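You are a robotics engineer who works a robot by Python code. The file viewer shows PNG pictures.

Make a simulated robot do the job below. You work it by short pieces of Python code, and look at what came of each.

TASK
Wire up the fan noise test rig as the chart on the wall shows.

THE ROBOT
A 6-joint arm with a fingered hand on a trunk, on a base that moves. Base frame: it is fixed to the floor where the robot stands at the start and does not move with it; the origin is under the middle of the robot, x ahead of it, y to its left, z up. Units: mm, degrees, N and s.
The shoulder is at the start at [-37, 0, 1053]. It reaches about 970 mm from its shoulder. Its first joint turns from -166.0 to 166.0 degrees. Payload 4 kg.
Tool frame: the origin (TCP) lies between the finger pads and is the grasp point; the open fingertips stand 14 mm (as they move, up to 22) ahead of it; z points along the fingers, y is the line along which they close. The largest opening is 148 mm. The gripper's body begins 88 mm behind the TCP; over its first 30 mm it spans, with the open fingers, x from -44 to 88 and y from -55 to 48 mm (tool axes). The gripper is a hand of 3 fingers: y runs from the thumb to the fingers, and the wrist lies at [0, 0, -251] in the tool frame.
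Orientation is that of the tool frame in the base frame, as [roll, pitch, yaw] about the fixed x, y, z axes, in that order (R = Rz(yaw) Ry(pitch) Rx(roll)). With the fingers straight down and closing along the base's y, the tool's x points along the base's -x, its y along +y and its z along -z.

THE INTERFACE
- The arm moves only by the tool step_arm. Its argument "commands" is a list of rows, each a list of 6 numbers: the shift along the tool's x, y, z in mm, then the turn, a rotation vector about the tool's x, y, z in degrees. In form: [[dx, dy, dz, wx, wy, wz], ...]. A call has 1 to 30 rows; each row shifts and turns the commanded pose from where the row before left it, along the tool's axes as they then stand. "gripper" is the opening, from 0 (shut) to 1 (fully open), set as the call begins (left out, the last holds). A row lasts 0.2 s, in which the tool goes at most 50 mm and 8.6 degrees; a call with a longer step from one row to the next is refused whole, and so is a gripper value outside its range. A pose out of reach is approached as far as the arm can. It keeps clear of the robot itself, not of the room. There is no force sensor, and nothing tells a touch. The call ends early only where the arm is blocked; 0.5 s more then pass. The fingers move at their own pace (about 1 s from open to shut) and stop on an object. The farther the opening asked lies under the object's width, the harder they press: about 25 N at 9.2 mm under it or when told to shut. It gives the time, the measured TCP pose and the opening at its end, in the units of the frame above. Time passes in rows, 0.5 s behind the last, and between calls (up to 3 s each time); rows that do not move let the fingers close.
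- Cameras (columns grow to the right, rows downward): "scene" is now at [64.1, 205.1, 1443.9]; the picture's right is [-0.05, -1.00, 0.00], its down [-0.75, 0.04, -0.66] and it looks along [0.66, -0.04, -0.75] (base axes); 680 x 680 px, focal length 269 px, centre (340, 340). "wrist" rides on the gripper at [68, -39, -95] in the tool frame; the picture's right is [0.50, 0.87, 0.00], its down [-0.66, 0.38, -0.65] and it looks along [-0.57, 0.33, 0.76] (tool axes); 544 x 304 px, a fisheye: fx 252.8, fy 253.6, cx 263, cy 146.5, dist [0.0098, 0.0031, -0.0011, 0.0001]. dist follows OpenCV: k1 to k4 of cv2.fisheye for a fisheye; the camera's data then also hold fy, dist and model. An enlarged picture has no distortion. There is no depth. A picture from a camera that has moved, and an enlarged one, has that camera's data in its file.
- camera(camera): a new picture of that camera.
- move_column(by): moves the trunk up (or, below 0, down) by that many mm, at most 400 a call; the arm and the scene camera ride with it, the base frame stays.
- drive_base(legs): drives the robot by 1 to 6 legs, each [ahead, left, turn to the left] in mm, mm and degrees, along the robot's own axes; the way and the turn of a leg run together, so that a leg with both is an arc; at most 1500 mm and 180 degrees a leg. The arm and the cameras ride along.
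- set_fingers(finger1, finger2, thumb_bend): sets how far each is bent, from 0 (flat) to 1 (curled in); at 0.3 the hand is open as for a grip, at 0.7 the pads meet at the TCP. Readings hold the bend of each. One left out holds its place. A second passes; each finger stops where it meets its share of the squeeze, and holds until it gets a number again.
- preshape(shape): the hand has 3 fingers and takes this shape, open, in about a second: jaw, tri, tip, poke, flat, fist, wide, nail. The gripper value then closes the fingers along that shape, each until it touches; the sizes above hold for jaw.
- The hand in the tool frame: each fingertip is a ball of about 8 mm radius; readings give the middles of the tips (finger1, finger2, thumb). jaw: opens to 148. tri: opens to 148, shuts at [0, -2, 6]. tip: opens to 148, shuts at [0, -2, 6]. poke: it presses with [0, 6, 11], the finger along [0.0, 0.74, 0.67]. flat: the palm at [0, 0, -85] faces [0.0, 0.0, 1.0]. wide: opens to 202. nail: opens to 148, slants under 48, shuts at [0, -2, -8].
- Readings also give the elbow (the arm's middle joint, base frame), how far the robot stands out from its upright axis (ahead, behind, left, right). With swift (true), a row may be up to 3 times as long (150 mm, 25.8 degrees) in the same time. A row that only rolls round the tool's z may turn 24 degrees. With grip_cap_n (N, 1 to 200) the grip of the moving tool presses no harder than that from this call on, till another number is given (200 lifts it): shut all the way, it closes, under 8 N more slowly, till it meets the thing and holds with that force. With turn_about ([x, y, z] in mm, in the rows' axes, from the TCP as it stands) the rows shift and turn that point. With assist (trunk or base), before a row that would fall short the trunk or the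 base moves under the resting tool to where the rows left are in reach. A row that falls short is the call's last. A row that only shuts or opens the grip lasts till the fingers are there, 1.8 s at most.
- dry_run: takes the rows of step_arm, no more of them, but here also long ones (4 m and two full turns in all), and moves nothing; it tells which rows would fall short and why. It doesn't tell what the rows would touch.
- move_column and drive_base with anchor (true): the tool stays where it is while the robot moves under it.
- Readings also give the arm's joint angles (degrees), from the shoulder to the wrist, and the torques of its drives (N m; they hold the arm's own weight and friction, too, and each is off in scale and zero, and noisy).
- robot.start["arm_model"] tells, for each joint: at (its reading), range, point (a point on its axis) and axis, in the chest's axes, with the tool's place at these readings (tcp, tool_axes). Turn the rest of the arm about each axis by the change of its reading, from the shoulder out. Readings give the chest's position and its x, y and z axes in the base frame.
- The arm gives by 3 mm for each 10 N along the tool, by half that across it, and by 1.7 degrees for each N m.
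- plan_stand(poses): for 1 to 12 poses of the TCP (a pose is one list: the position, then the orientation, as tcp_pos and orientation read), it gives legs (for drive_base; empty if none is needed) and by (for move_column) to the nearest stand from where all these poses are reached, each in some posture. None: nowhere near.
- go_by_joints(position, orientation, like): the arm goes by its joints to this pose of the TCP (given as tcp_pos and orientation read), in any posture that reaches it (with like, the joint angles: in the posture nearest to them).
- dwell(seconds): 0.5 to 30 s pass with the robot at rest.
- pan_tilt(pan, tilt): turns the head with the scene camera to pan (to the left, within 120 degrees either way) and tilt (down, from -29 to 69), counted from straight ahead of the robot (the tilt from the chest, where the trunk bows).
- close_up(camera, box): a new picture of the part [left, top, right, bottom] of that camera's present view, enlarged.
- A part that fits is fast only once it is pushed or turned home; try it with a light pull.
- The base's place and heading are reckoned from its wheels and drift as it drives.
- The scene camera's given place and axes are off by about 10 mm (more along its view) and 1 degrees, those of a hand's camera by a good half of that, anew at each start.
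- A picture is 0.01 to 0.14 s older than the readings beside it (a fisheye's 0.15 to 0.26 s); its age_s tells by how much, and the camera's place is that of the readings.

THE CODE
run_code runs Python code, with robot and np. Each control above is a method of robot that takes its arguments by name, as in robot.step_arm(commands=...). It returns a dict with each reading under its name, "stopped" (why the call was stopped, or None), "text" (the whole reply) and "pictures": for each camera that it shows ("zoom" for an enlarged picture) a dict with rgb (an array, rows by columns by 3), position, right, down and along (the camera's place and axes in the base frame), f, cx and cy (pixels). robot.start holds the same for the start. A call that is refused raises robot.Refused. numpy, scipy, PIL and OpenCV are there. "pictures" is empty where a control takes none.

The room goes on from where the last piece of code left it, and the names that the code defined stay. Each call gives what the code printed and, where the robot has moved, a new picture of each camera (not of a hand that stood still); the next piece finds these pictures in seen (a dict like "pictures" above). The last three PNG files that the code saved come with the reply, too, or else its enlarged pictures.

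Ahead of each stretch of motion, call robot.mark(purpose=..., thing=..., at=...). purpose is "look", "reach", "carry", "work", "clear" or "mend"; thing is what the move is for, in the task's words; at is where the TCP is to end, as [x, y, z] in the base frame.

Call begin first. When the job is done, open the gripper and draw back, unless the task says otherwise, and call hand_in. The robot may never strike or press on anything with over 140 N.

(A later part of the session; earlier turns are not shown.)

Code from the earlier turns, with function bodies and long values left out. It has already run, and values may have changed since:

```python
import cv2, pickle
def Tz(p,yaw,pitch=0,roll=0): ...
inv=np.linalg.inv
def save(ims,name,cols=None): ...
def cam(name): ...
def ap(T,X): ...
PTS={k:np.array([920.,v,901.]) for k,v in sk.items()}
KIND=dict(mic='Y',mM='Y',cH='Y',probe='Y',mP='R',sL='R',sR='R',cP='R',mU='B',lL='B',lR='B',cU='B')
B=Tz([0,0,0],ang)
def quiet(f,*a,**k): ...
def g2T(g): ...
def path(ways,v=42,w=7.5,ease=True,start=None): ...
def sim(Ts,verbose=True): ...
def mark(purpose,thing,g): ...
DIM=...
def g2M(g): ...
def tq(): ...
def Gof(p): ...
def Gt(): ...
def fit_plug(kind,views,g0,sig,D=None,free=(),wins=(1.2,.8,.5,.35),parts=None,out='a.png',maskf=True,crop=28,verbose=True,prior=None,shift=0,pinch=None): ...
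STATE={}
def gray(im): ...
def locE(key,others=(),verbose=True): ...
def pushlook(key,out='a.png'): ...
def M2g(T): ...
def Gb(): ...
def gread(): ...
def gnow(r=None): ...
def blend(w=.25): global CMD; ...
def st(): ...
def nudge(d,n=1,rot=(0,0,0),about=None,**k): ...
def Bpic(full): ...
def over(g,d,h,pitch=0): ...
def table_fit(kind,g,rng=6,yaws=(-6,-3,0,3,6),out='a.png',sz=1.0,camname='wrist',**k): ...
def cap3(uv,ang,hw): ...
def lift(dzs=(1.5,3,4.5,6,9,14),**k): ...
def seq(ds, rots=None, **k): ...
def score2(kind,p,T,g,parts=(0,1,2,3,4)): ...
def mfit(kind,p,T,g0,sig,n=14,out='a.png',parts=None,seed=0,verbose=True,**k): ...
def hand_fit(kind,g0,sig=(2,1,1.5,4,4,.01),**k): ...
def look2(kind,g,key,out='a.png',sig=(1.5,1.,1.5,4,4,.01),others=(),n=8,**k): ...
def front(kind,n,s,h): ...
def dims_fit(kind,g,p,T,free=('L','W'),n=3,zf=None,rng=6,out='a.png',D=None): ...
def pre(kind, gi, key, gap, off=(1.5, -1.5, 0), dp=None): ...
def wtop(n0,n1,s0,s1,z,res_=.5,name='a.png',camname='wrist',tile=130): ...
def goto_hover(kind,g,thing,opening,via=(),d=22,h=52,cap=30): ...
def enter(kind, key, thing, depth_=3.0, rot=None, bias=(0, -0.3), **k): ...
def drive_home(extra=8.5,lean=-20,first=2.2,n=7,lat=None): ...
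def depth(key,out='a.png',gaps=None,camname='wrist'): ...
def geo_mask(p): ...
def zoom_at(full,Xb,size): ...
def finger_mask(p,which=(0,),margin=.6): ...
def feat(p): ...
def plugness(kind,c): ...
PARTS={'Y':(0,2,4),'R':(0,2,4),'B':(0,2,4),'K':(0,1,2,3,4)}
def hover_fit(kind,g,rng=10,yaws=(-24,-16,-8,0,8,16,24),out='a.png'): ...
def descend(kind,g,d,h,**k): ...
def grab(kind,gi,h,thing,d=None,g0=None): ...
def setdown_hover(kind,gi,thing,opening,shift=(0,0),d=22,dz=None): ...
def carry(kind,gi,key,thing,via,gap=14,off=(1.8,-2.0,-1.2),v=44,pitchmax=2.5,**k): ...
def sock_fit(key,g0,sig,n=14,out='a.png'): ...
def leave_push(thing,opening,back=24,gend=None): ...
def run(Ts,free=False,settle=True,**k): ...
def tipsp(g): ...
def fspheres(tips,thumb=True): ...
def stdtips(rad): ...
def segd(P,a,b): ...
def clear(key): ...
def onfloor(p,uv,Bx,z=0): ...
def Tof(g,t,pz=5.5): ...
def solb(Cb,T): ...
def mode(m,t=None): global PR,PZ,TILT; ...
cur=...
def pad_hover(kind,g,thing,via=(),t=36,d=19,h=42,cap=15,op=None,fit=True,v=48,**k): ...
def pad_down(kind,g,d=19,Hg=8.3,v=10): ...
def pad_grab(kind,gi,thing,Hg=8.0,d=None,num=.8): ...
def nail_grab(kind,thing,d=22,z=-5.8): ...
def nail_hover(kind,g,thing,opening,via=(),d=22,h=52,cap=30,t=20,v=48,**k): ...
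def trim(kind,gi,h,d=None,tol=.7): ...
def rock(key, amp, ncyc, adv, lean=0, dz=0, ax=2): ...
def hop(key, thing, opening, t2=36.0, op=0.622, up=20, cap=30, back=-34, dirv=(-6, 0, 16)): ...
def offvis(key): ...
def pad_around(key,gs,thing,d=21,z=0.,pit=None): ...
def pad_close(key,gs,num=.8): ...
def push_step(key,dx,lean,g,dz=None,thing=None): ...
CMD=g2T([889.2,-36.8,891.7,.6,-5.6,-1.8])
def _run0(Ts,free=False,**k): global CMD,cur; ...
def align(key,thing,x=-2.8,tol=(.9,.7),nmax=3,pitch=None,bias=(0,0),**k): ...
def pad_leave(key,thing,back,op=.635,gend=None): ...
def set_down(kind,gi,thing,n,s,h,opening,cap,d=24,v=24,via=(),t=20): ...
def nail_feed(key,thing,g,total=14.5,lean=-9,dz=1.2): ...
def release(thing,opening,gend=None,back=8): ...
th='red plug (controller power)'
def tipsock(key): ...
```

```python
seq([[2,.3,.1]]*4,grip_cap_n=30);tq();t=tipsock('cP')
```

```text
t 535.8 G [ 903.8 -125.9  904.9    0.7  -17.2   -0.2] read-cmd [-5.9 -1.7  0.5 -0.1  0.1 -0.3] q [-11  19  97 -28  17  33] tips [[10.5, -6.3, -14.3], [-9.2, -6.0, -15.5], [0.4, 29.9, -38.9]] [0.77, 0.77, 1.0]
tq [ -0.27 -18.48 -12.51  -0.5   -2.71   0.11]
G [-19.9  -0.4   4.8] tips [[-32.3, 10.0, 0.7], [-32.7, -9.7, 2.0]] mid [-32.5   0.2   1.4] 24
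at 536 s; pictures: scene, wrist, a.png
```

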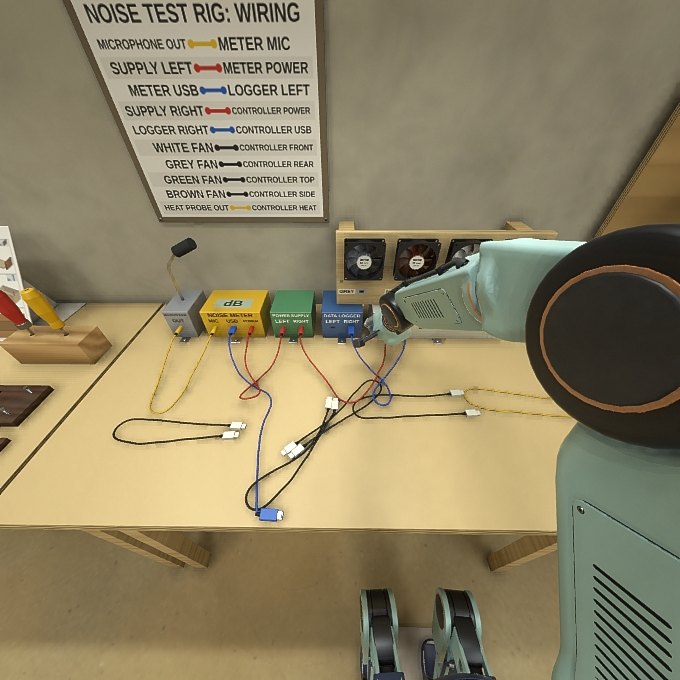

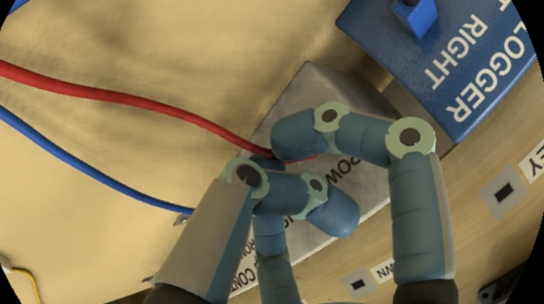

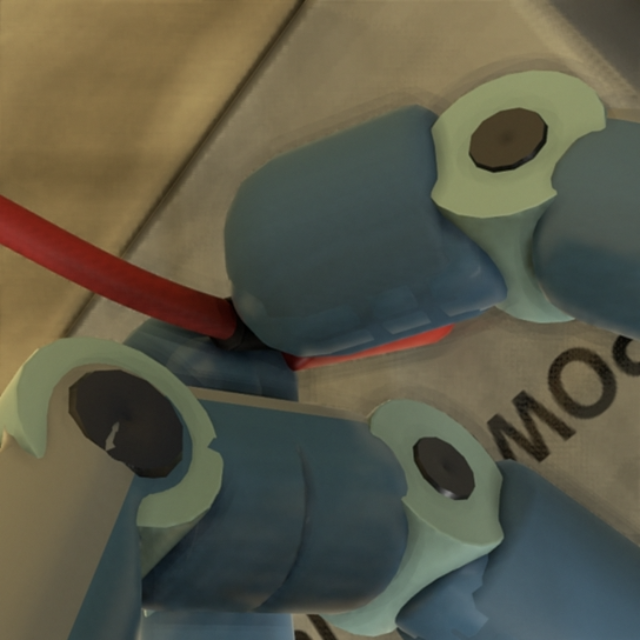

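```python
seq([[2,0,-.4]]*2);tq();t=tipsock('cP')
```

```text
t 536.7 G [ 907.8 -125.9  904.1    0.7  -17.2   -0.2] read-cmd [-6.6 -0.5  1.4 -0.1  0.1 -0.3] q [-11  20  97 -28  17  33] tips [[9.7, -6.6, -15.2], [-10.5, -7.1, -16.5], [-0.4, 28.0, -41.0]] [0.77, 0.78, 1.0]
tq [  0.34 -18.48 -12.81  -0.56  -3.22   0.11]
G [-18.   -0.2   4.4] tips [[-31.2, 9.4, 0.9], [-32.3, -10.8, 1.8]] mid [-31.7  -0.7   1.3] 21
at 537 s; pictures: scene, wrist, a.png
```

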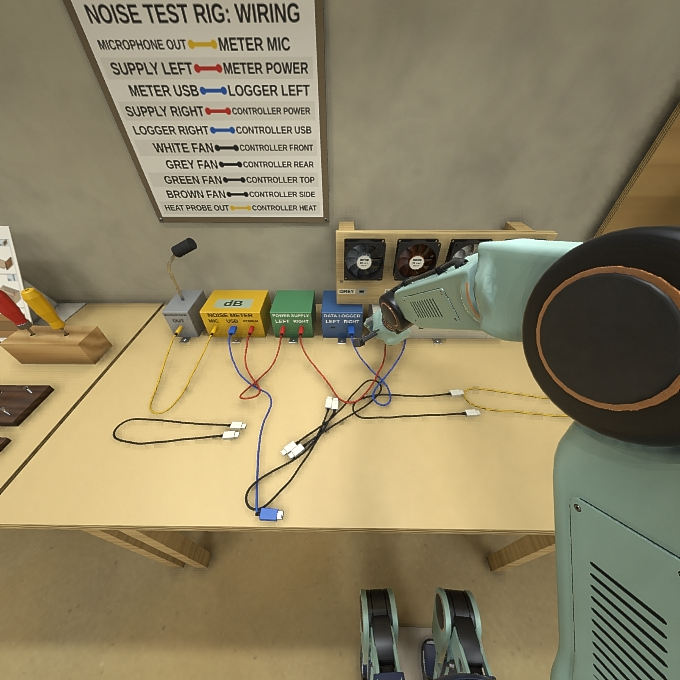

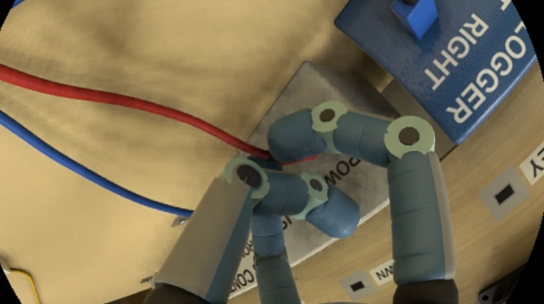

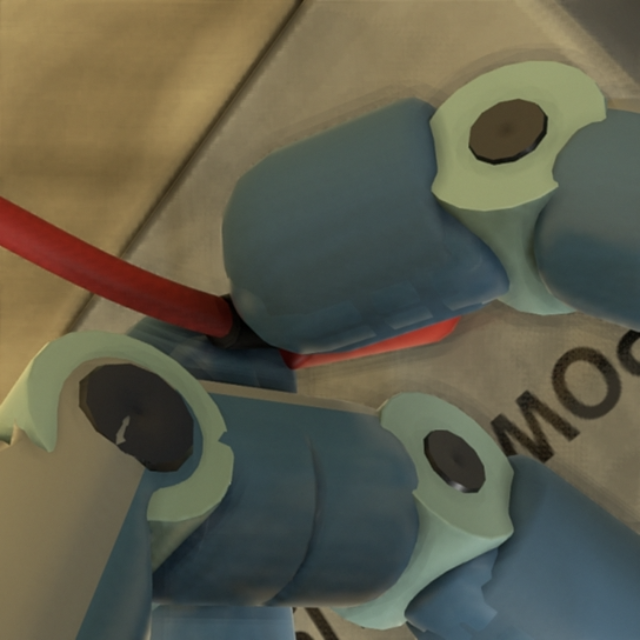

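```python
def leave_rear(thing,opening,back=18,gend=None,cap=30):
    g=gnow();gend=np.r_[g[:3]+[-back-42,-6,46],0,0,0] if gend is None else np.array(gend,float);mark('clear',thing,gend)
    n=int(np.ceil(back/7));seq([[-back/n,0,.1]]*n,settle=False,grip_cap_n=1.5);g=gnow()
    run([CMD,g2T(g+[-2,0,3,0,0,0]),g2T(g+[-8,0,20,0,3,0])]+path([gend],start=g+[-8,0,20,0,3,0],v=26,w=8,ease=False)[1:],gripper=opening,grip_cap_n=cap,free=True)
leave_rear(th,.1);depth('cP')
```

```text
t 537.8 G [ 889.8 -125.9  904.4    0.7  -17.2   -0.2] read-cmd [-2.1  0.1 -1.3 -0.1  0.1 -0.3] q [-11  18 100 -31  16  36] tips [[8.8, -3.9, -13.6], [-9.1, -4.3, -13.4], [0.7, 25.7, -40.5]] [0.76, 0.77, 0.99]
t 539.2 G [ 847.9 -131.5  950.1   -0.    -0.    -0. ] read-cmd [ 0.4  1.3 -0.1 -0.  -0.1 -0.1] q [-10  15  90  -8  44  14] tips [[12.5, 7.8, -7.6], [-14.1, 8.1, -8.1], [0.1, -14.9, -8.1]] [0.71, 0.71, 0.6]
cP gap -2.0 on axis -1.97 g [ 2.  -0.1 -0.   1.8 -5.6  0. ] score 5.5 G [-71.1  -4.3  49. ] tips [[-68.6, 8.2, 47.4], [-68.5, -18.4, 48.0]] nlab 42
at 539 s; pictures: scene, wrist, a.png
```

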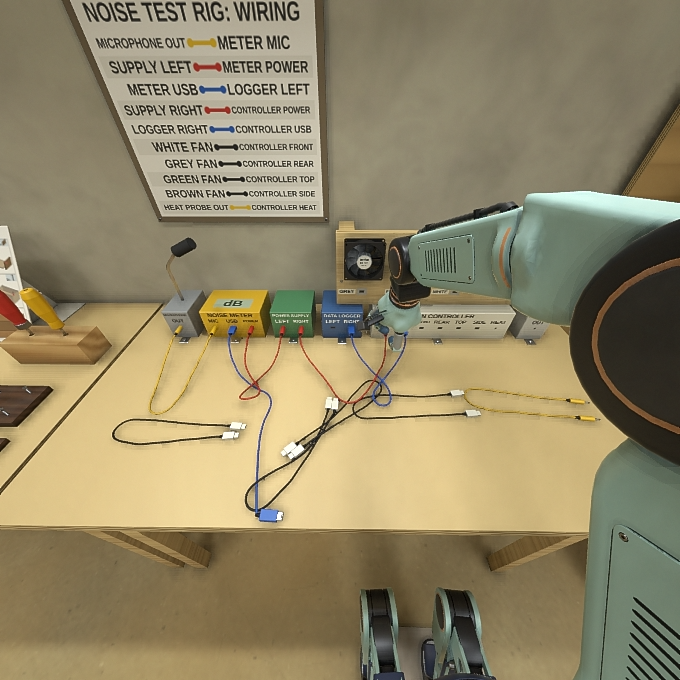

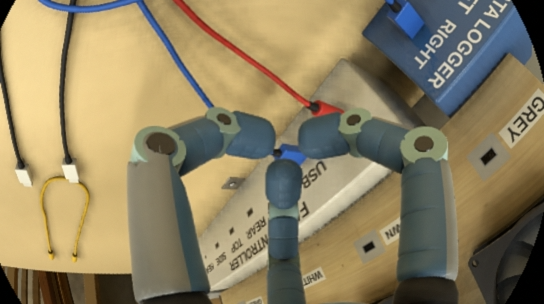

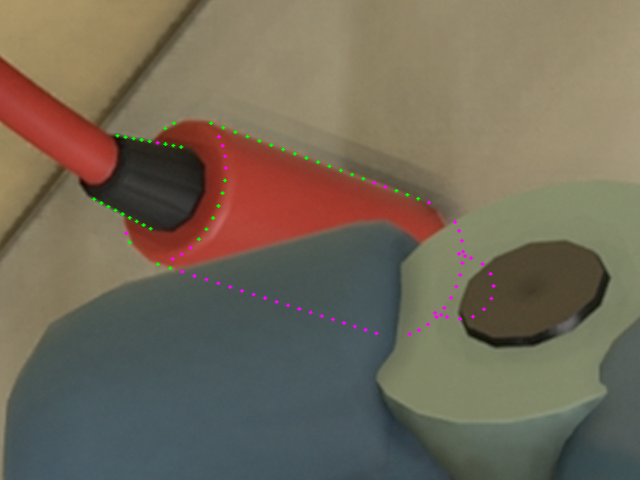

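```python
th='yellow plug (controller heat)'
gY=nail_hover('Y',front('Y',709,-536,-105),th,.098,via=[[790,-300,965,-45,0,0]],d=23,h=48)
p=zoom_at(cam('scene'),ap(B,PTS['cP']+[-15,0,0]),40);save(p['rgb'],'b.png')
```

```text
sim ok True n 15 end [ 26.  21.  88. -17.  58.  88.   0.] min [-10.   9.  88. -18.  44.  14.   0.] max [26. 21. 97. -8. 58. 88.  0.] min|J6| 44.0 maxstep [3. 3. 2. 2. 1. 7.]
t 542.6 G [ 711.3 -527.4  915.  -105.     0.1    0.1] read-cmd [-0.2 -0.2  0.9  0.1  0.1  0.2] q [ 27  20  88 -17  58  87] tips [[12.5, 7.8, -7.6], [-14.1, 8.1, -8.1], [0.1, -14.9, -8.1]] [0.71, 0.71, 0.6]
t 543.6 G [ 711.3 -527.4  915.  -105.     0.1    0.1] read-cmd [-0.   0.1  0.7  0.2  0.   0.2] q [ 27  20  88 -17  58  87] tips [[12.5, 7.8, -7.6], [-14.1, 8.1, -8.1], [0.5, 25.5, -34.5]] [0.71, 0.71, 0.97]
tips in G [[2.5, 12.5, -1.6], [2.6, -14.1, -1.1], [9.9, 0.5, 29.7]]
Y g [ 709.34 -544.88  865.29  -98.44    0.      0.  ] score 7.78 sd [0.2  0.18 0.25 0.11 0.02 0.02]
table by vision 860.3
at 544 s; pictures: scene, wrist, a.png, b.png
```

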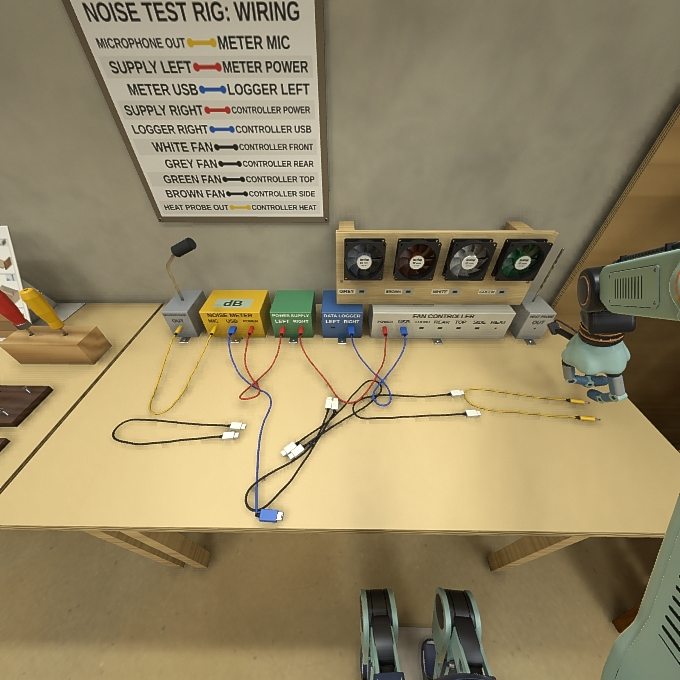

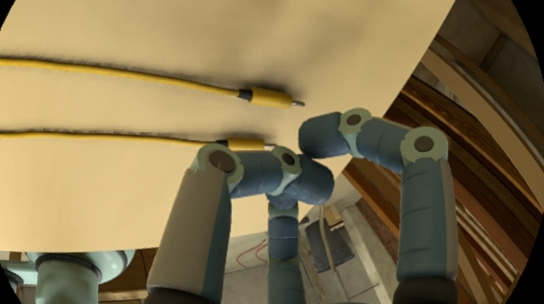

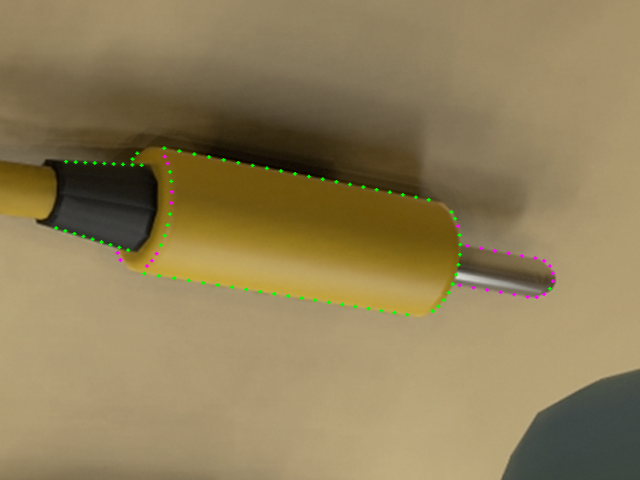

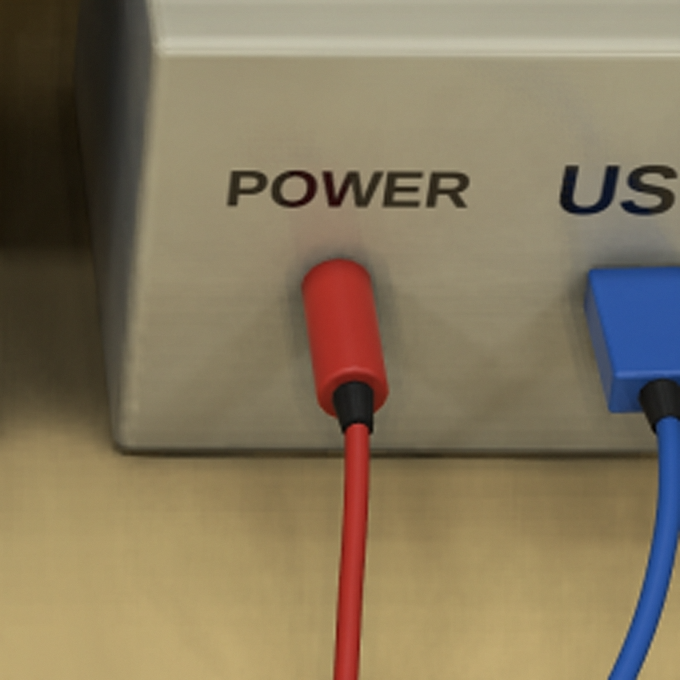

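```python
def sdepth(key,ret=False):
    kind=KIND[key];full=cam('scene');T=B@Tz(PTS[key],0);p=zoom_at(full,ap(T,[-16,0,0]),40);Lp=DIM[kind]['Lp'];cand=[];parts=(0,2,4)
    for gp in np.arange(-2,Lp,1.):
        for y in(-1.5,0,1.5):
          for yw in(-3,0,3):
            for pt in(-5,-2,1):
                g=np.array([-gp,y,0,yw,pt,0.]);cand.append((score2(kind,p,T,g,parts),g))
    cand.sort(key=lambda a:-a[0]);res_=[]
    for _,g in cand[:3]:
        g1,D,ims=fit_plug(kind,[(p,T)],g,(2,1.5,.05,2.5,3,2 if kind in'BK' else .01),out=None,wins=(1.,.6,.35,.3),parts=parts,verbose=False);res_.append((score2(kind,p,T,g1,parts),g1,ims[0]))
    s_,g,im=max(res_,key=lambda a:a[0]);print(key,g.round(2),round(s_,1));return im
ims=[sdepth(k) for k in('cP','cU','lR','sR','sL','mP')];save([cv2.resize(i,(480,360)) for i in ims],'a.png',3)
```

```text
cP [-0.48 -0.91 -0.   -0.5  -2.55  0.  ] 7.3
cU [-0.4  -0.82 -0.    0.35 -0.71 -1.52] 7.3
lR [-0.26 -1.07 -0.   -0.01 -0.54 -1.52] 7.4
sR [-0.09 -1.16 -0.    0.42  0.61  0.  ] 7.6
sL [-0.21 -1.22 -0.    0.27 -1.58  0.  ] 7.6
mP [-0.37 -1.35 -0.    0.49  0.09  0.  ] 6.5
at 544 s; pictures: a.png
```

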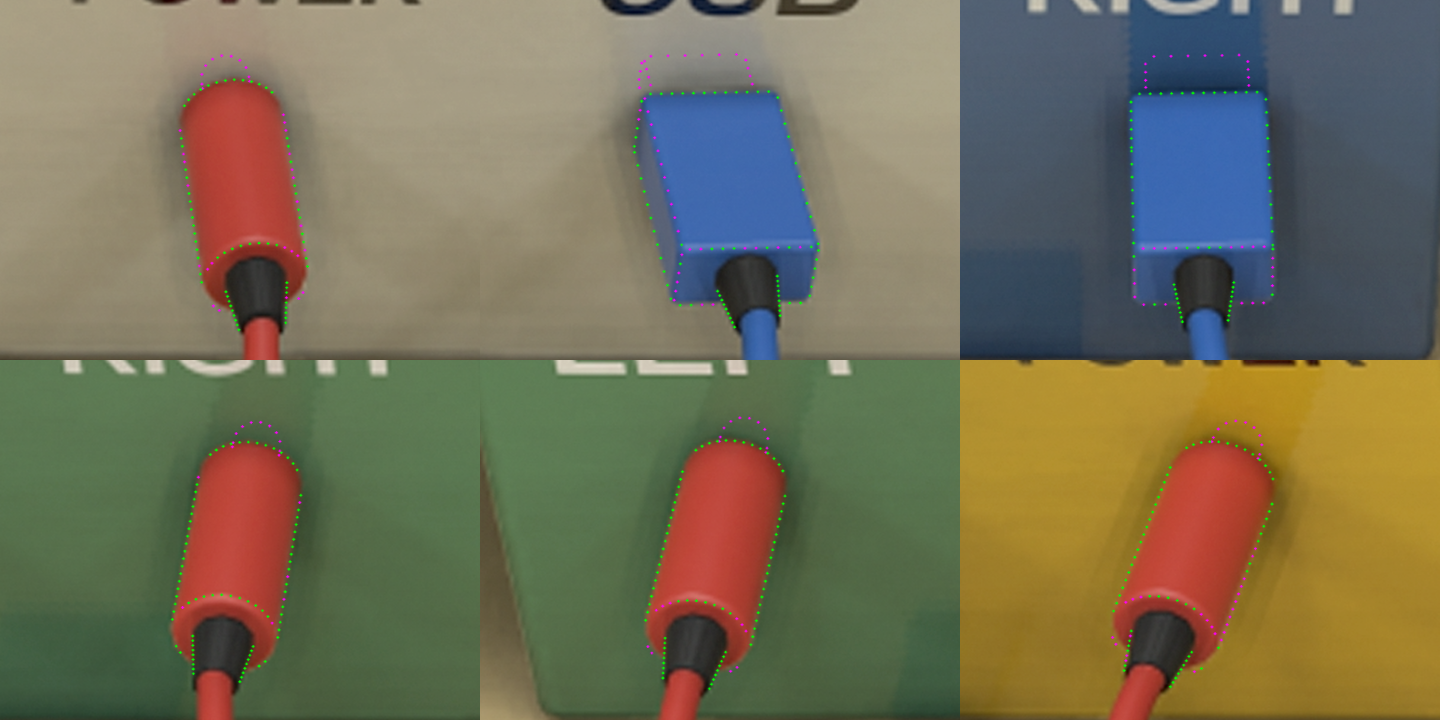

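```python
gi=descend('Y',gY,23,5.4)
```

```text
t 545.1 G [ 712.7 -522.1  870.7  -98.4    0.     0. ] read-cmd [ 1.6  0.1  0.1 -0.1  0.1  0. ] q [ 26  22  94 -18  49  85] tips [[12.5, 7.8, -7.6], [-13.0, 8.0, -7.9], [0.9, 28.1, -39.8]] [0.71, 0.71, 1.0]
tq [  1.49 -18.25  -5.93  -0.05  -0.04   0.03]
Y g [23.31 -0.34 -4.32 -0.38  0.    0.  ] score 6.07 sd [0.36 0.27 0.24 0.19 0.02 0.02]
at 545 s; pictures: scene, wrist, a.png
```

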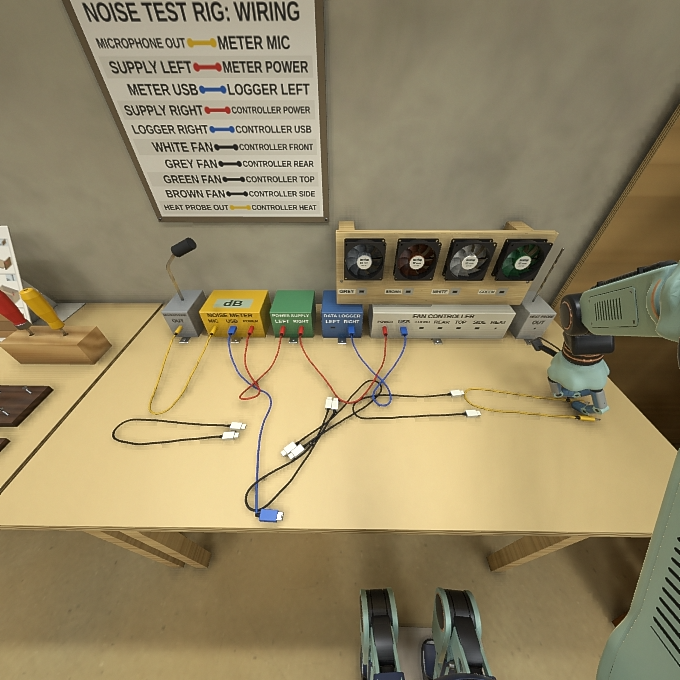

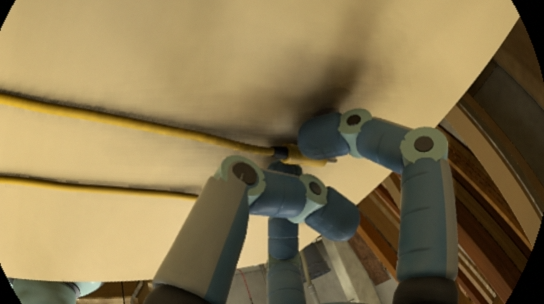

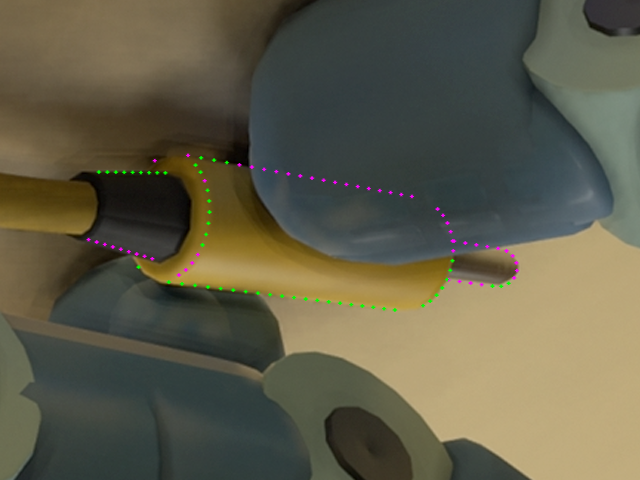

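```python
gi=nail_grab('Y',th,d=22.5,z=-4)
```

```text
t 546.3 G [ 712.7 -522.1  870.7  -98.4    0.     0. ] read-cmd [ 1.1  0.5  1.2 -0.1  0.1  0.1] q [ 26  22  94 -18  49  85] tips [[10.4, 6.2, -6.1], [-11.3, 2.8, -9.4], [0.2, 28.4, -39.4]] [0.72, 0.74, 1.0]
tips in G [[1.5, 10.4, -3.6], [-2.8, -11.3, -1.7], [11.0, 0.2, 35.3]]
tq [  0.11 -14.89  -4.28   0.53   0.1    0.  ]
t 547.6 G [ 712.7 -522.1  886.7  -98.4    0.     0. ] read-cmd [-0.7  0.3  1.1 -0.1  0.1  0. ] q [ 26  21  93 -18  51  84] tips [[12.2, 1.3, -5.3], [-9.1, 6.3, -9.6], [0.2, 27.5, -40.7]] [0.73, 0.74, 1.0]
tq [  1.24 -17.93  -7.13  -0.28   0.02   0.08]
[[-2.8, 12.2, -6.0], [0.4, -9.1, -0.3], [9.7, 0.2, 36.2]]
Y g [19.54  4.73 -9.13 13.98  2.09  0.  ] score 4.92 sd [0.63 1.77 1.34 4.32 3.38 0.02]
tips in plug [[-20.0, 12.6, 2.4], [-22.2, -8.8, 8.1]]
at 548 s; pictures: scene, wrist, a.png
```

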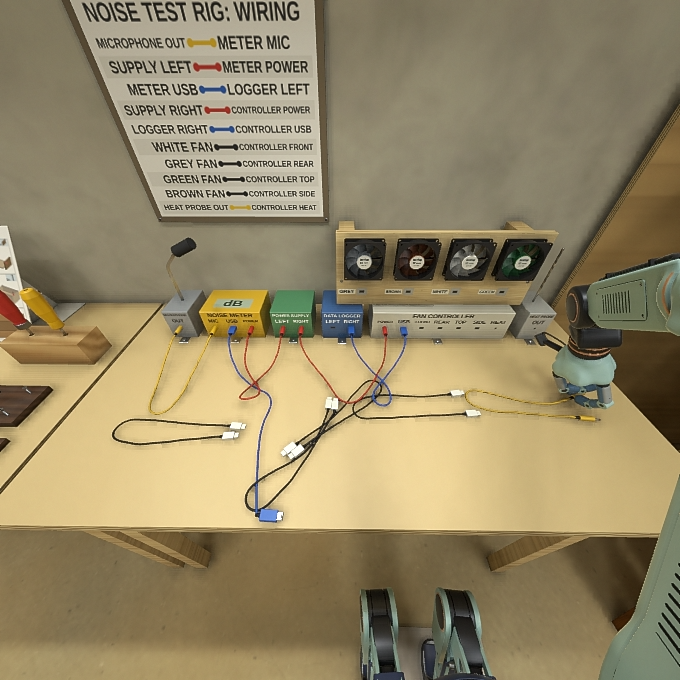

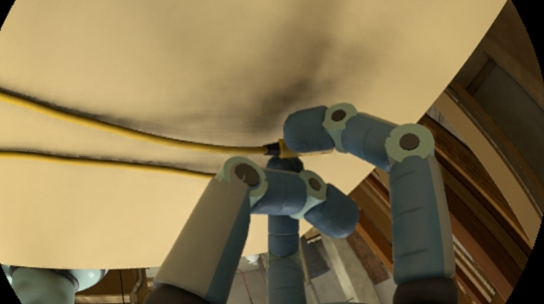

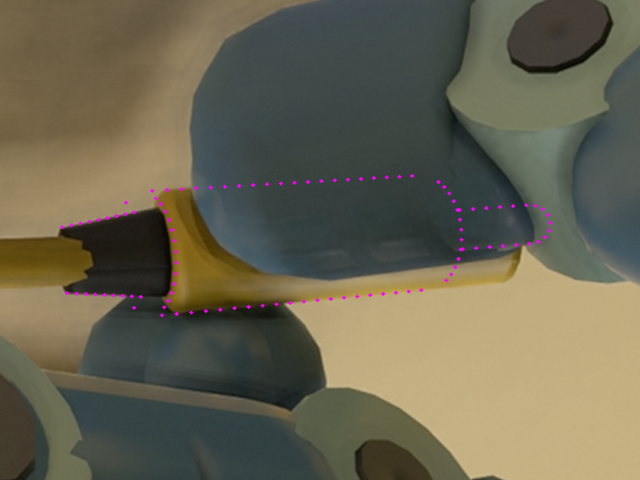

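```python
def multifit(kind,inits,sig=(2,2,2,5,5,.01),n=8,out='a.png',size=125):
    full=cam('wrist');G=Gof(full);p=zoom_at(full,ap(G@g2M(inits[0]),[-8,0,0]),size);R_=[]
    for g0 in inits:
        g=quiet(mfit,kind,p,G,np.array(g0,float),sig,n=n,parts=PARTS[kind],out=None);R_.append((score2(kind,p,G,g,PARTS[kind]),g,p['im'].copy()))
    R_.sort(key=lambda a:-a[0])
    for s_,g,_ in R_[:4]:print(round(s_,2),g.round(1),tipsp(g))
    save(R_[0][2],out);return R_[0][1]
ini=[]
for yw in(18,26,34):
    for pt in(-10,0,10):
        M=g2M([0,0,0,yw,pt,0]);c=np.array([-1.2,1.5,-3.5])+M[:3,0]*21;ini.append([*c,yw,pt,0])
gi=multifit('Y',ini)
```

```text
5.74 [16.1 13.1 -2.4 28.8 -8.6  0. ] [[-17.4, 8.3, -1.1], [-23.9, -12.0, 5.7]]
5.7 [16.1 13.1 -2.4 28.4 -8.3  0. ] [[-17.4, 8.2, -1.1], [-23.8, -12.1, 5.6]]
5.54 [18.6  8.6 -6.2 21.9 -3.8  0. ] [[-18.5, 11.4, 1.4], [-23.0, -9.6, 7.4]]
5.34 [17.5 12.2 -3.4 25.2 -6.1  0. ] [[-18.6, 8.7, -0.7], [-24.1, -12.0, 5.7]]
at 548 s; pictures: a.png
```

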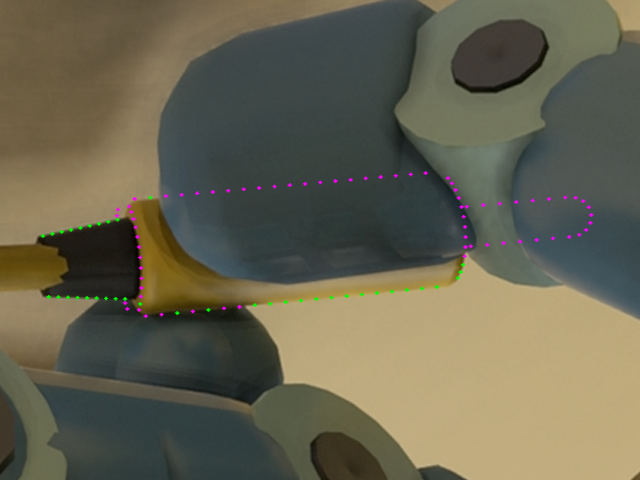

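```python
mark('mend',th,gnow()+[0,0,3,0,0,0])
seq([[0,0,1],[0,0,1],[0,0,1]],grip_cap_n=7);print(ap(inv(Gt()),np.array(cur['fingertips'])).round(1))
ini=[]
for yw in(0,10,20,28):
    for pt in(-8,0,8):
        M=g2M([0,0,0,yw,pt,0]);c=np.array([-1.2,.5,-3.5])+M[:3,0]*21;ini.append([*c,yw,pt,0])
gi=multifit('Y',ini)
```

```text
t 548.5 G [ 712.7 -522.1  889.7  -98.4    0.     0. ] read-cmd [-0.2 -0.  -1.3 -0.1  0.1  0. ] q [ 26  21  93 -18  51  84] tips [[12.1, 0.9, -4.9], [-8.0, 5.6, -8.4], [0.2, 27.2, -41.9]] [0.72, 0.74, 1.0]
[[-3.  12.1 -6.5]
 [ 0.2 -8.  -1.6]
 [ 9.   0.2 37.2]]
5.95 [16.6 11.8 -2.5 24.6 -8.4  0. ] [[-18.1, 8.4, -1.4], [-22.8, -11.2, 4.3]]
5.88 [ 16.2  12.4  -2.3  27.9 -10.5   0. ] [[-17.7, 8.7, -1.1], [-23.2, -10.5, 4.9]]
5.8 [17.7  9.8 -4.5 21.9 -6.   0. ] [[-18.6, 9.9, -0.1], [-22.5, -10.0, 5.3]]
5.78 [17.7 11.3 -3.4 22.5 -6.3  0. ] [[-19.1, 8.7, -1.0], [-23.2, -11.1, 4.4]]
at 549 s; pictures: scene, wrist, a.png
```

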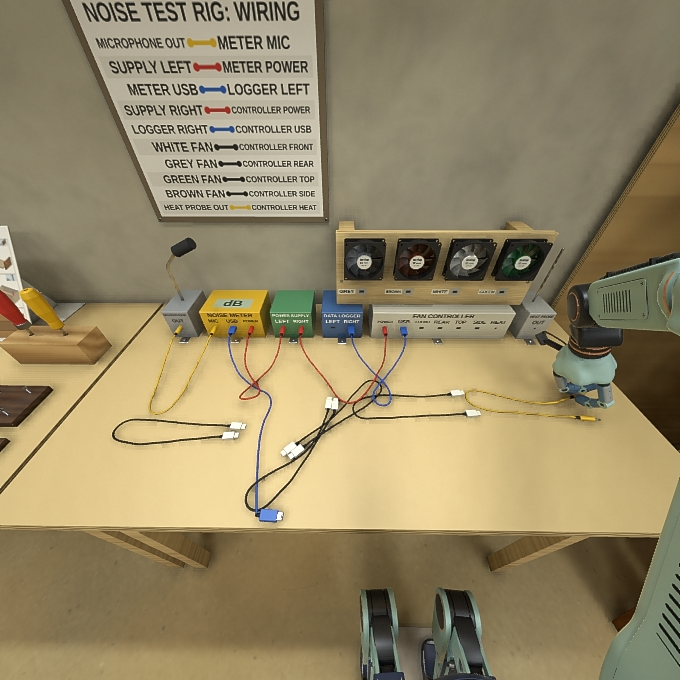

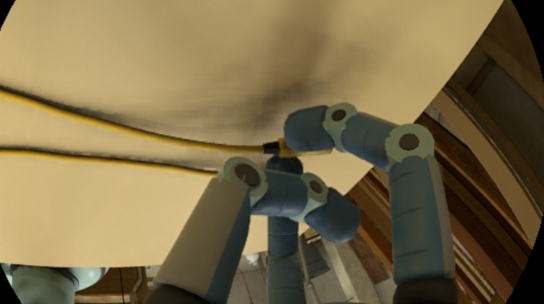

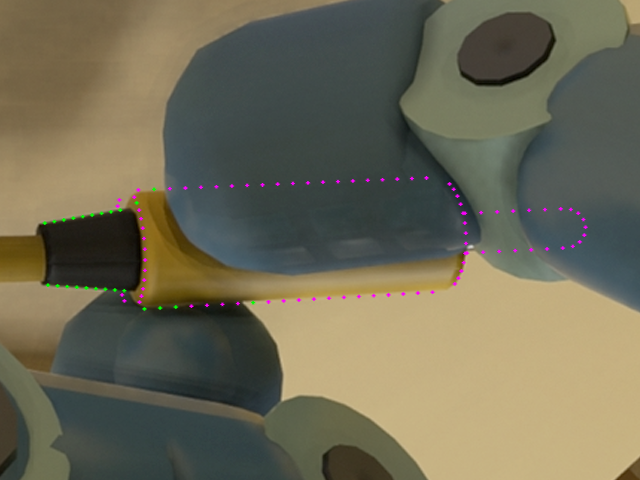

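```python
g_=gi.copy();g_[2]=-7.5
gY=set_down('Y',g_,th,712,-544,-96,.1,16,d=23,v=12)
```

```text
sim ok True n 5 end [ 26.  26.  86. -17.  60. 104.   0.] min [ 26.  21.  85. -18.  51.  84.   0.] max [ 26.  26.  93. -17.  61. 104.   0.] min|J6| 51.0 maxstep [0. 2. 2. 0. 3. 6.]
t 549.9 G [ 710.3 -523.7  875.  -120.6    0.     0. ] read-cmd [ 0.7  0.5 -0.1 -0.1 -0.3  0. ] q [ 26  26  86 -18  60 104] tips [[10.5, 1.2, -6.2], [-10.0, 4.4, -8.8], [0.1, 26.1, -42.5]] [0.73, 0.74, 1.0]
t 551.5 G [ 714.4 -521.1  908.   -96.     0.    -0. ] read-cmd [ 0.  -0.1 -0.7  0.1  0.1  0. ] q [ 26  19  92 -17  53  80] tips [[13.2, 7.2, -8.3], [-13.3, 8.2, -8.3], [-0.2, -14.8, -8.5]] [0.71, 0.71, 0.6]
t 552.7 G [ 714.4 -521.1  908.   -96.     0.    -0. ] read-cmd [-0.1 -0.2 -1.   0.   0.1  0. ] q [ 26  19  92 -17  53  80] tips [[13.2, 7.2, -8.3], [-13.3, 8.2, -8.3], [0.1, 17.4, -27.1]] [0.71, 0.71, 0.9]
tips in G [[1.7, 13.2, -1.2], [2.6, -13.3, -0.8], [4.9, 0.1, 20.0]]
Y g [ 706.   -544.16  866.    -98.74    0.      0.  ] score 6.87 sd [0.24 0.29 0.3  0.11 0.02 0.02]
table by vision 861.0
at 553 s; pictures: scene, wrist, a.png
```

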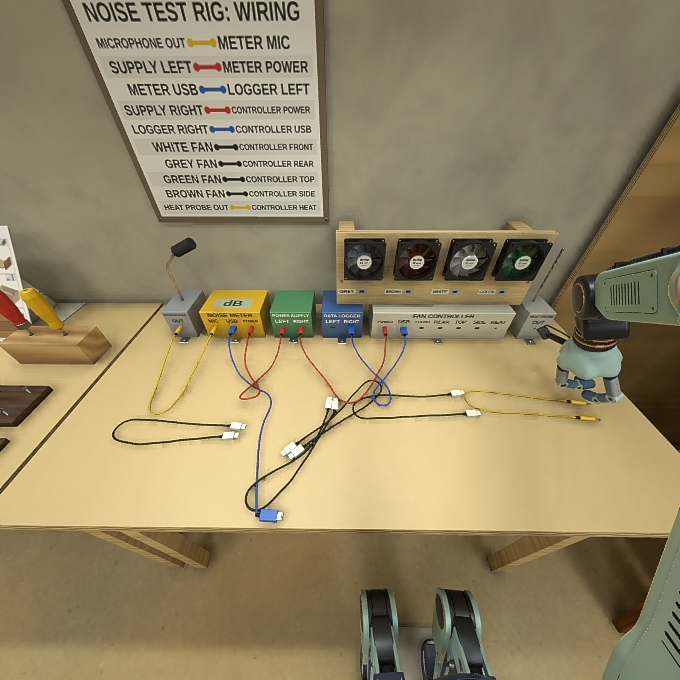

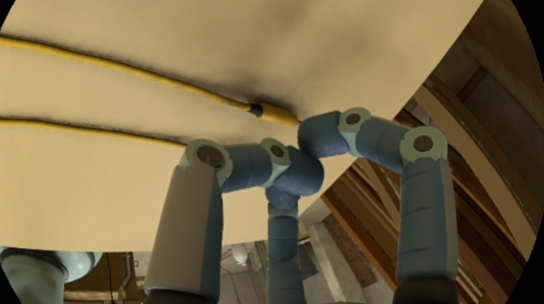

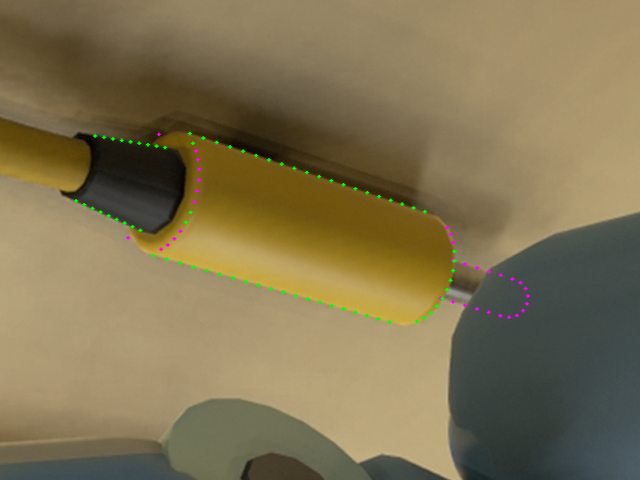

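```python
mark('reach',th,over(gY,23,5.4));gi=descend('Y',gY,23,5.6)
```

```text
t 554.4 G [ 709.5 -521.4  871.6  -98.7    0.     0. ] read-cmd [-1.5  1.8 -0.6 -0.1  0.1 -0. ] q [ 26  22  94 -19  49  85] tips [[13.2, 6.7, -8.4], [-13.3, 8.2, -8.3], [0.0, 28.2, -42.3]] [0.71, 0.71, 1.0]
tq [  1.52 -18.85  -6.81  -0.24  -0.05   0.05]
Y g [22.71  0.76 -4.93 -0.25  0.    0.  ] score 5.92 sd [0.4  0.29 0.26 0.18 0.02 0.02]
at 554 s; pictures: scene, wrist, a.png
```

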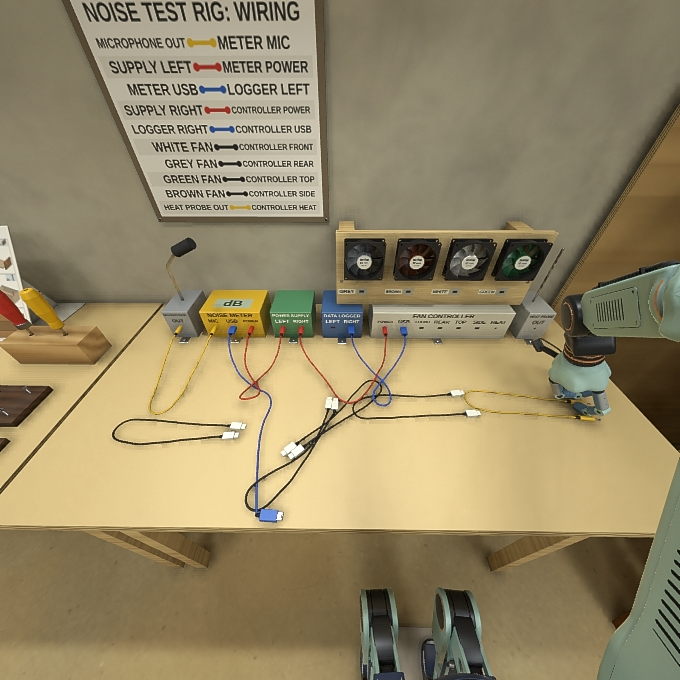

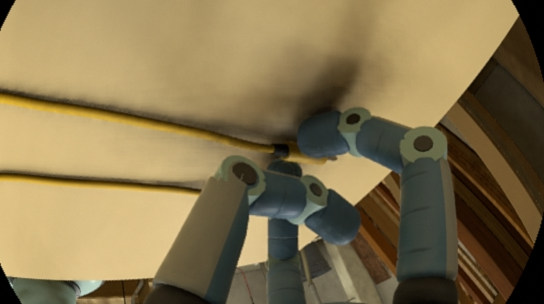

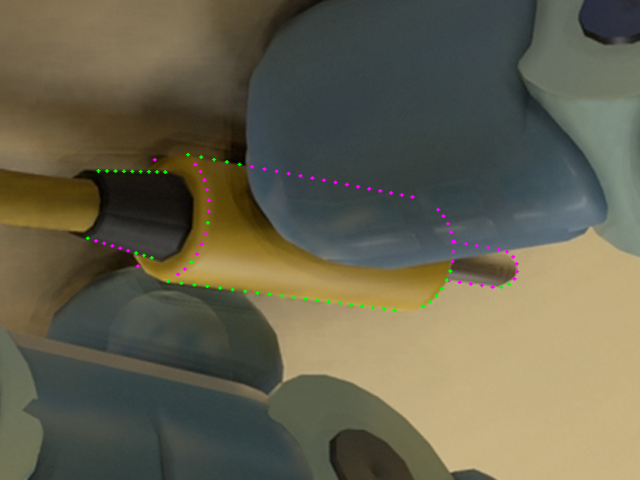

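```python
gi=nail_grab('Y',th,d=22.5,z=-4.5)
```

```text
t 555.5 G [ 709.5 -521.4  871.6  -98.7    0.     0. ] read-cmd [-1.4  1.8 -0.5 -0.1  0.1 -0. ] q [ 26  22  94 -19  49  85] tips [[10.6, 3.3, -9.5], [-11.0, 4.3, -9.3], [0.2, 28.0, -40.6]] [0.74, 0.73, 1.0]
tips in G [[-2.4, 10.6, -1.4], [-1.4, -11.0, -1.2], [10.2, 0.2, 36.3]]
tq [  1.42 -18.42  -6.68  -0.22  -0.05   0.07]
t 556.8 G [ 709.5 -521.4  887.6  -98.7    0.     0. ] read-cmd [ 0.  -0.4 -0.3 -0.1  0.1 -0. ] q [ 26  20  93 -18  51  84] tips [[10.6, 3.3, -9.5], [-9.9, 3.8, -8.9], [-0.3, 27.9, -39.8]] [0.74, 0.73, 1.0]
tq [  1.63 -18.44  -6.77  -0.24  -0.01   0.07]
[[-2.4, 10.6, -1.4], [-1.7, -9.9, -1.8], [10.4, -0.3, 35.5]]
Y g [18.43 -2.49 -3.95 -4.82 -5.18  0.  ] score 6.64 sd [0.54 0.38 0.32 0.31 0.43 0.02]
tips in plug [[-21.5, 11.3, 4.5], [-19.2, -9.1, 3.9]]
at 557 s; pictures: scene, wrist, a.png
```

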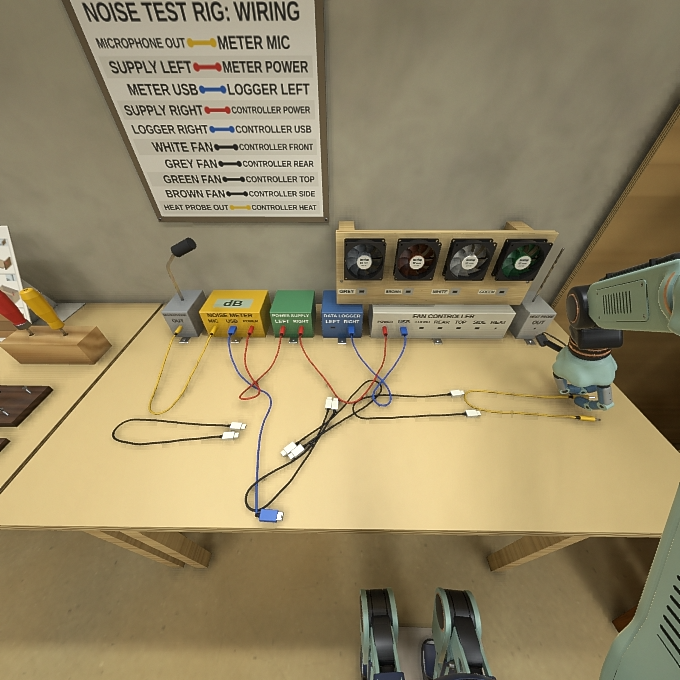

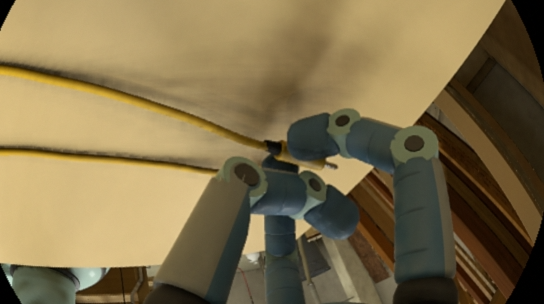

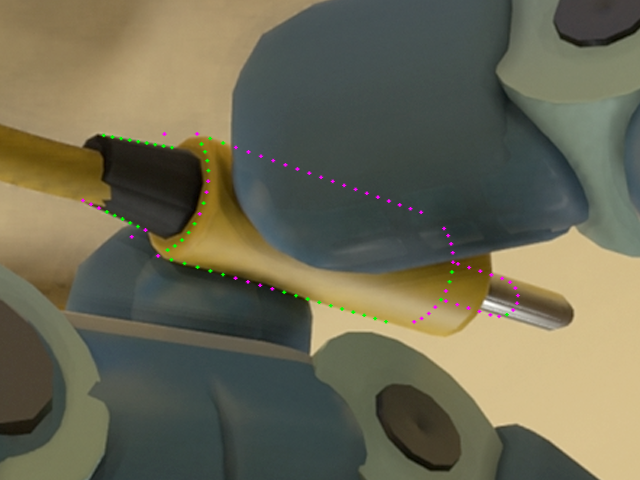

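```python
def inis(c,L,yws,pts,roll=0):
    return [[*(np.array(c)+g2M([0,0,0,yw,pt,0])[:3,0]*L),yw,pt,roll] for yw in yws for pt in pts]
gi=multifit('Y',inis([-2,0,-4.5],20.5,(-5,0,5),(-10,-17,-24)))
```

```text
7.51 [ 17.6   1.3   0.3   1.4 -12.1   0. ] [[-19.7, 9.7, 2.5], [-19.6, -10.8, 2.1]]
7.49 [ 17.6   1.4   0.3   1.4 -12.    0. ] [[-19.6, 9.7, 2.4], [-19.5, -10.8, 2.0]]
7.49 [ 17.5   1.4   0.3   1.3 -11.9   0. ] [[-19.6, 9.7, 2.4], [-19.5, -10.8, 2.0]]
7.48 [ 17.5   1.4   0.3   1.4 -12.    0. ] [[-19.6, 9.7, 2.4], [-19.5, -10.8, 2.0]]
at 557 s; pictures: a.png
```

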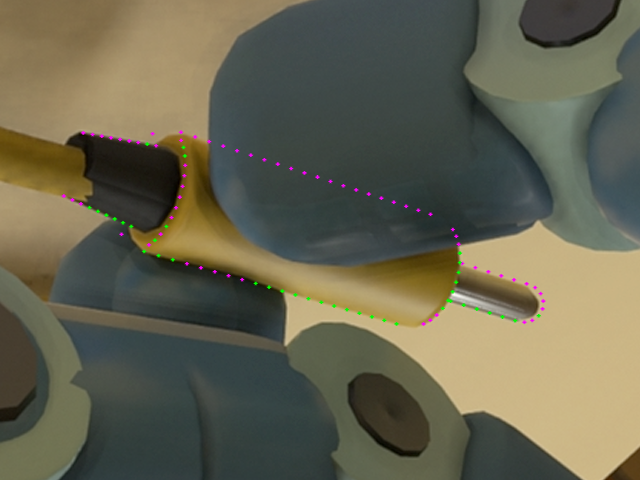

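```python
def carry(kind,gi,key,thing,via,gap=14,off=(1.5,0,1),v=44,pitchmax=2.5,cap=None,pitch=None,app=(-36,0,12),**k):
    gt=pre(kind,gi,key,gap,off)
    if gt[4]>pitchmax or pitch is not None:
        tp=ap(g2M(gt)@g2M(gi),[DIM[kind]['Lp'],0,0]);gt[4]=pitchmax if pitch is None else pitch;gt[:3]+=tp-ap(g2M(gt)@g2M(gi),[DIM[kind]['Lp'],0,0])
    Ts=path([*via,gt+[*app,0,0,0],gt],v=v,w=8);ok,Q=sim(Ts)
    if not ok:return gi
    mark('carry',thing,gt);run(Ts,free=True,**({} if cap is None else dict(grip_cap_n=cap)));tq()
    return look2(kind,gi,key,sig=(1.5,1.2,1.5,5,5,.01 if kind in'YR' else 3),n=10,parts=PARTS[kind],**k)
gi=carry('Y',gi,'cH',th,via=[[745,-500,925,-65,0,0]],gap=9,cap=25);clear('cH')
```

```text
sim ok True n 15 end [ 22.  29.  75.  13.  49. -27.   0.] min [ 22.  14.  75. -18.  39. -29.   0.] max [26. 29. 97. 15. 51. 84.  0.] min|J6| 39.0 maxstep [ 2.  6.  9.  4.  3. 10.]
t 560.3 G [ 878.5 -428.   898.7   -1.5    2.4   -0.3] read-cmd [ 0.6 -0.6 -1.  -0.2 -0.2 -0. ] q [ 22  29  75  13  49 -27] tips [[9.7, 4.0, -9.3], [-9.9, 3.8, -8.9], [0.0, 29.1, -37.8]] [0.74, 0.73, 1.0]
tq [  1.92 -21.38  -7.31   0.22  -0.29   0.03]
camfix ['cH'] + 24 [ 1.5   0.98  0.25  0.12  0.29 -0.03] sd [0.17 0.38 0.31] res [0.5 1.3] out 0
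Y g [ 17.82   0.77   0.93   0.78 -14.59   0.  ] score 7.07 sd [0.46 0.28 0.24 0.51 0.64 0.02]
tip-socket [-12.03  -1.4   -1.93] plug ypr [ -0.8 -12.   -0.3] G [-41.7  -1.5  -4.6] vis-cmd [-0.1 -0.4 -1.4] pinch in plug [-19.5  -0.6   2.5]
face clearance 20.6 34 [-31.6  -1.6  30.1]
at 560 s; pictures: scene, wrist, a.png
```

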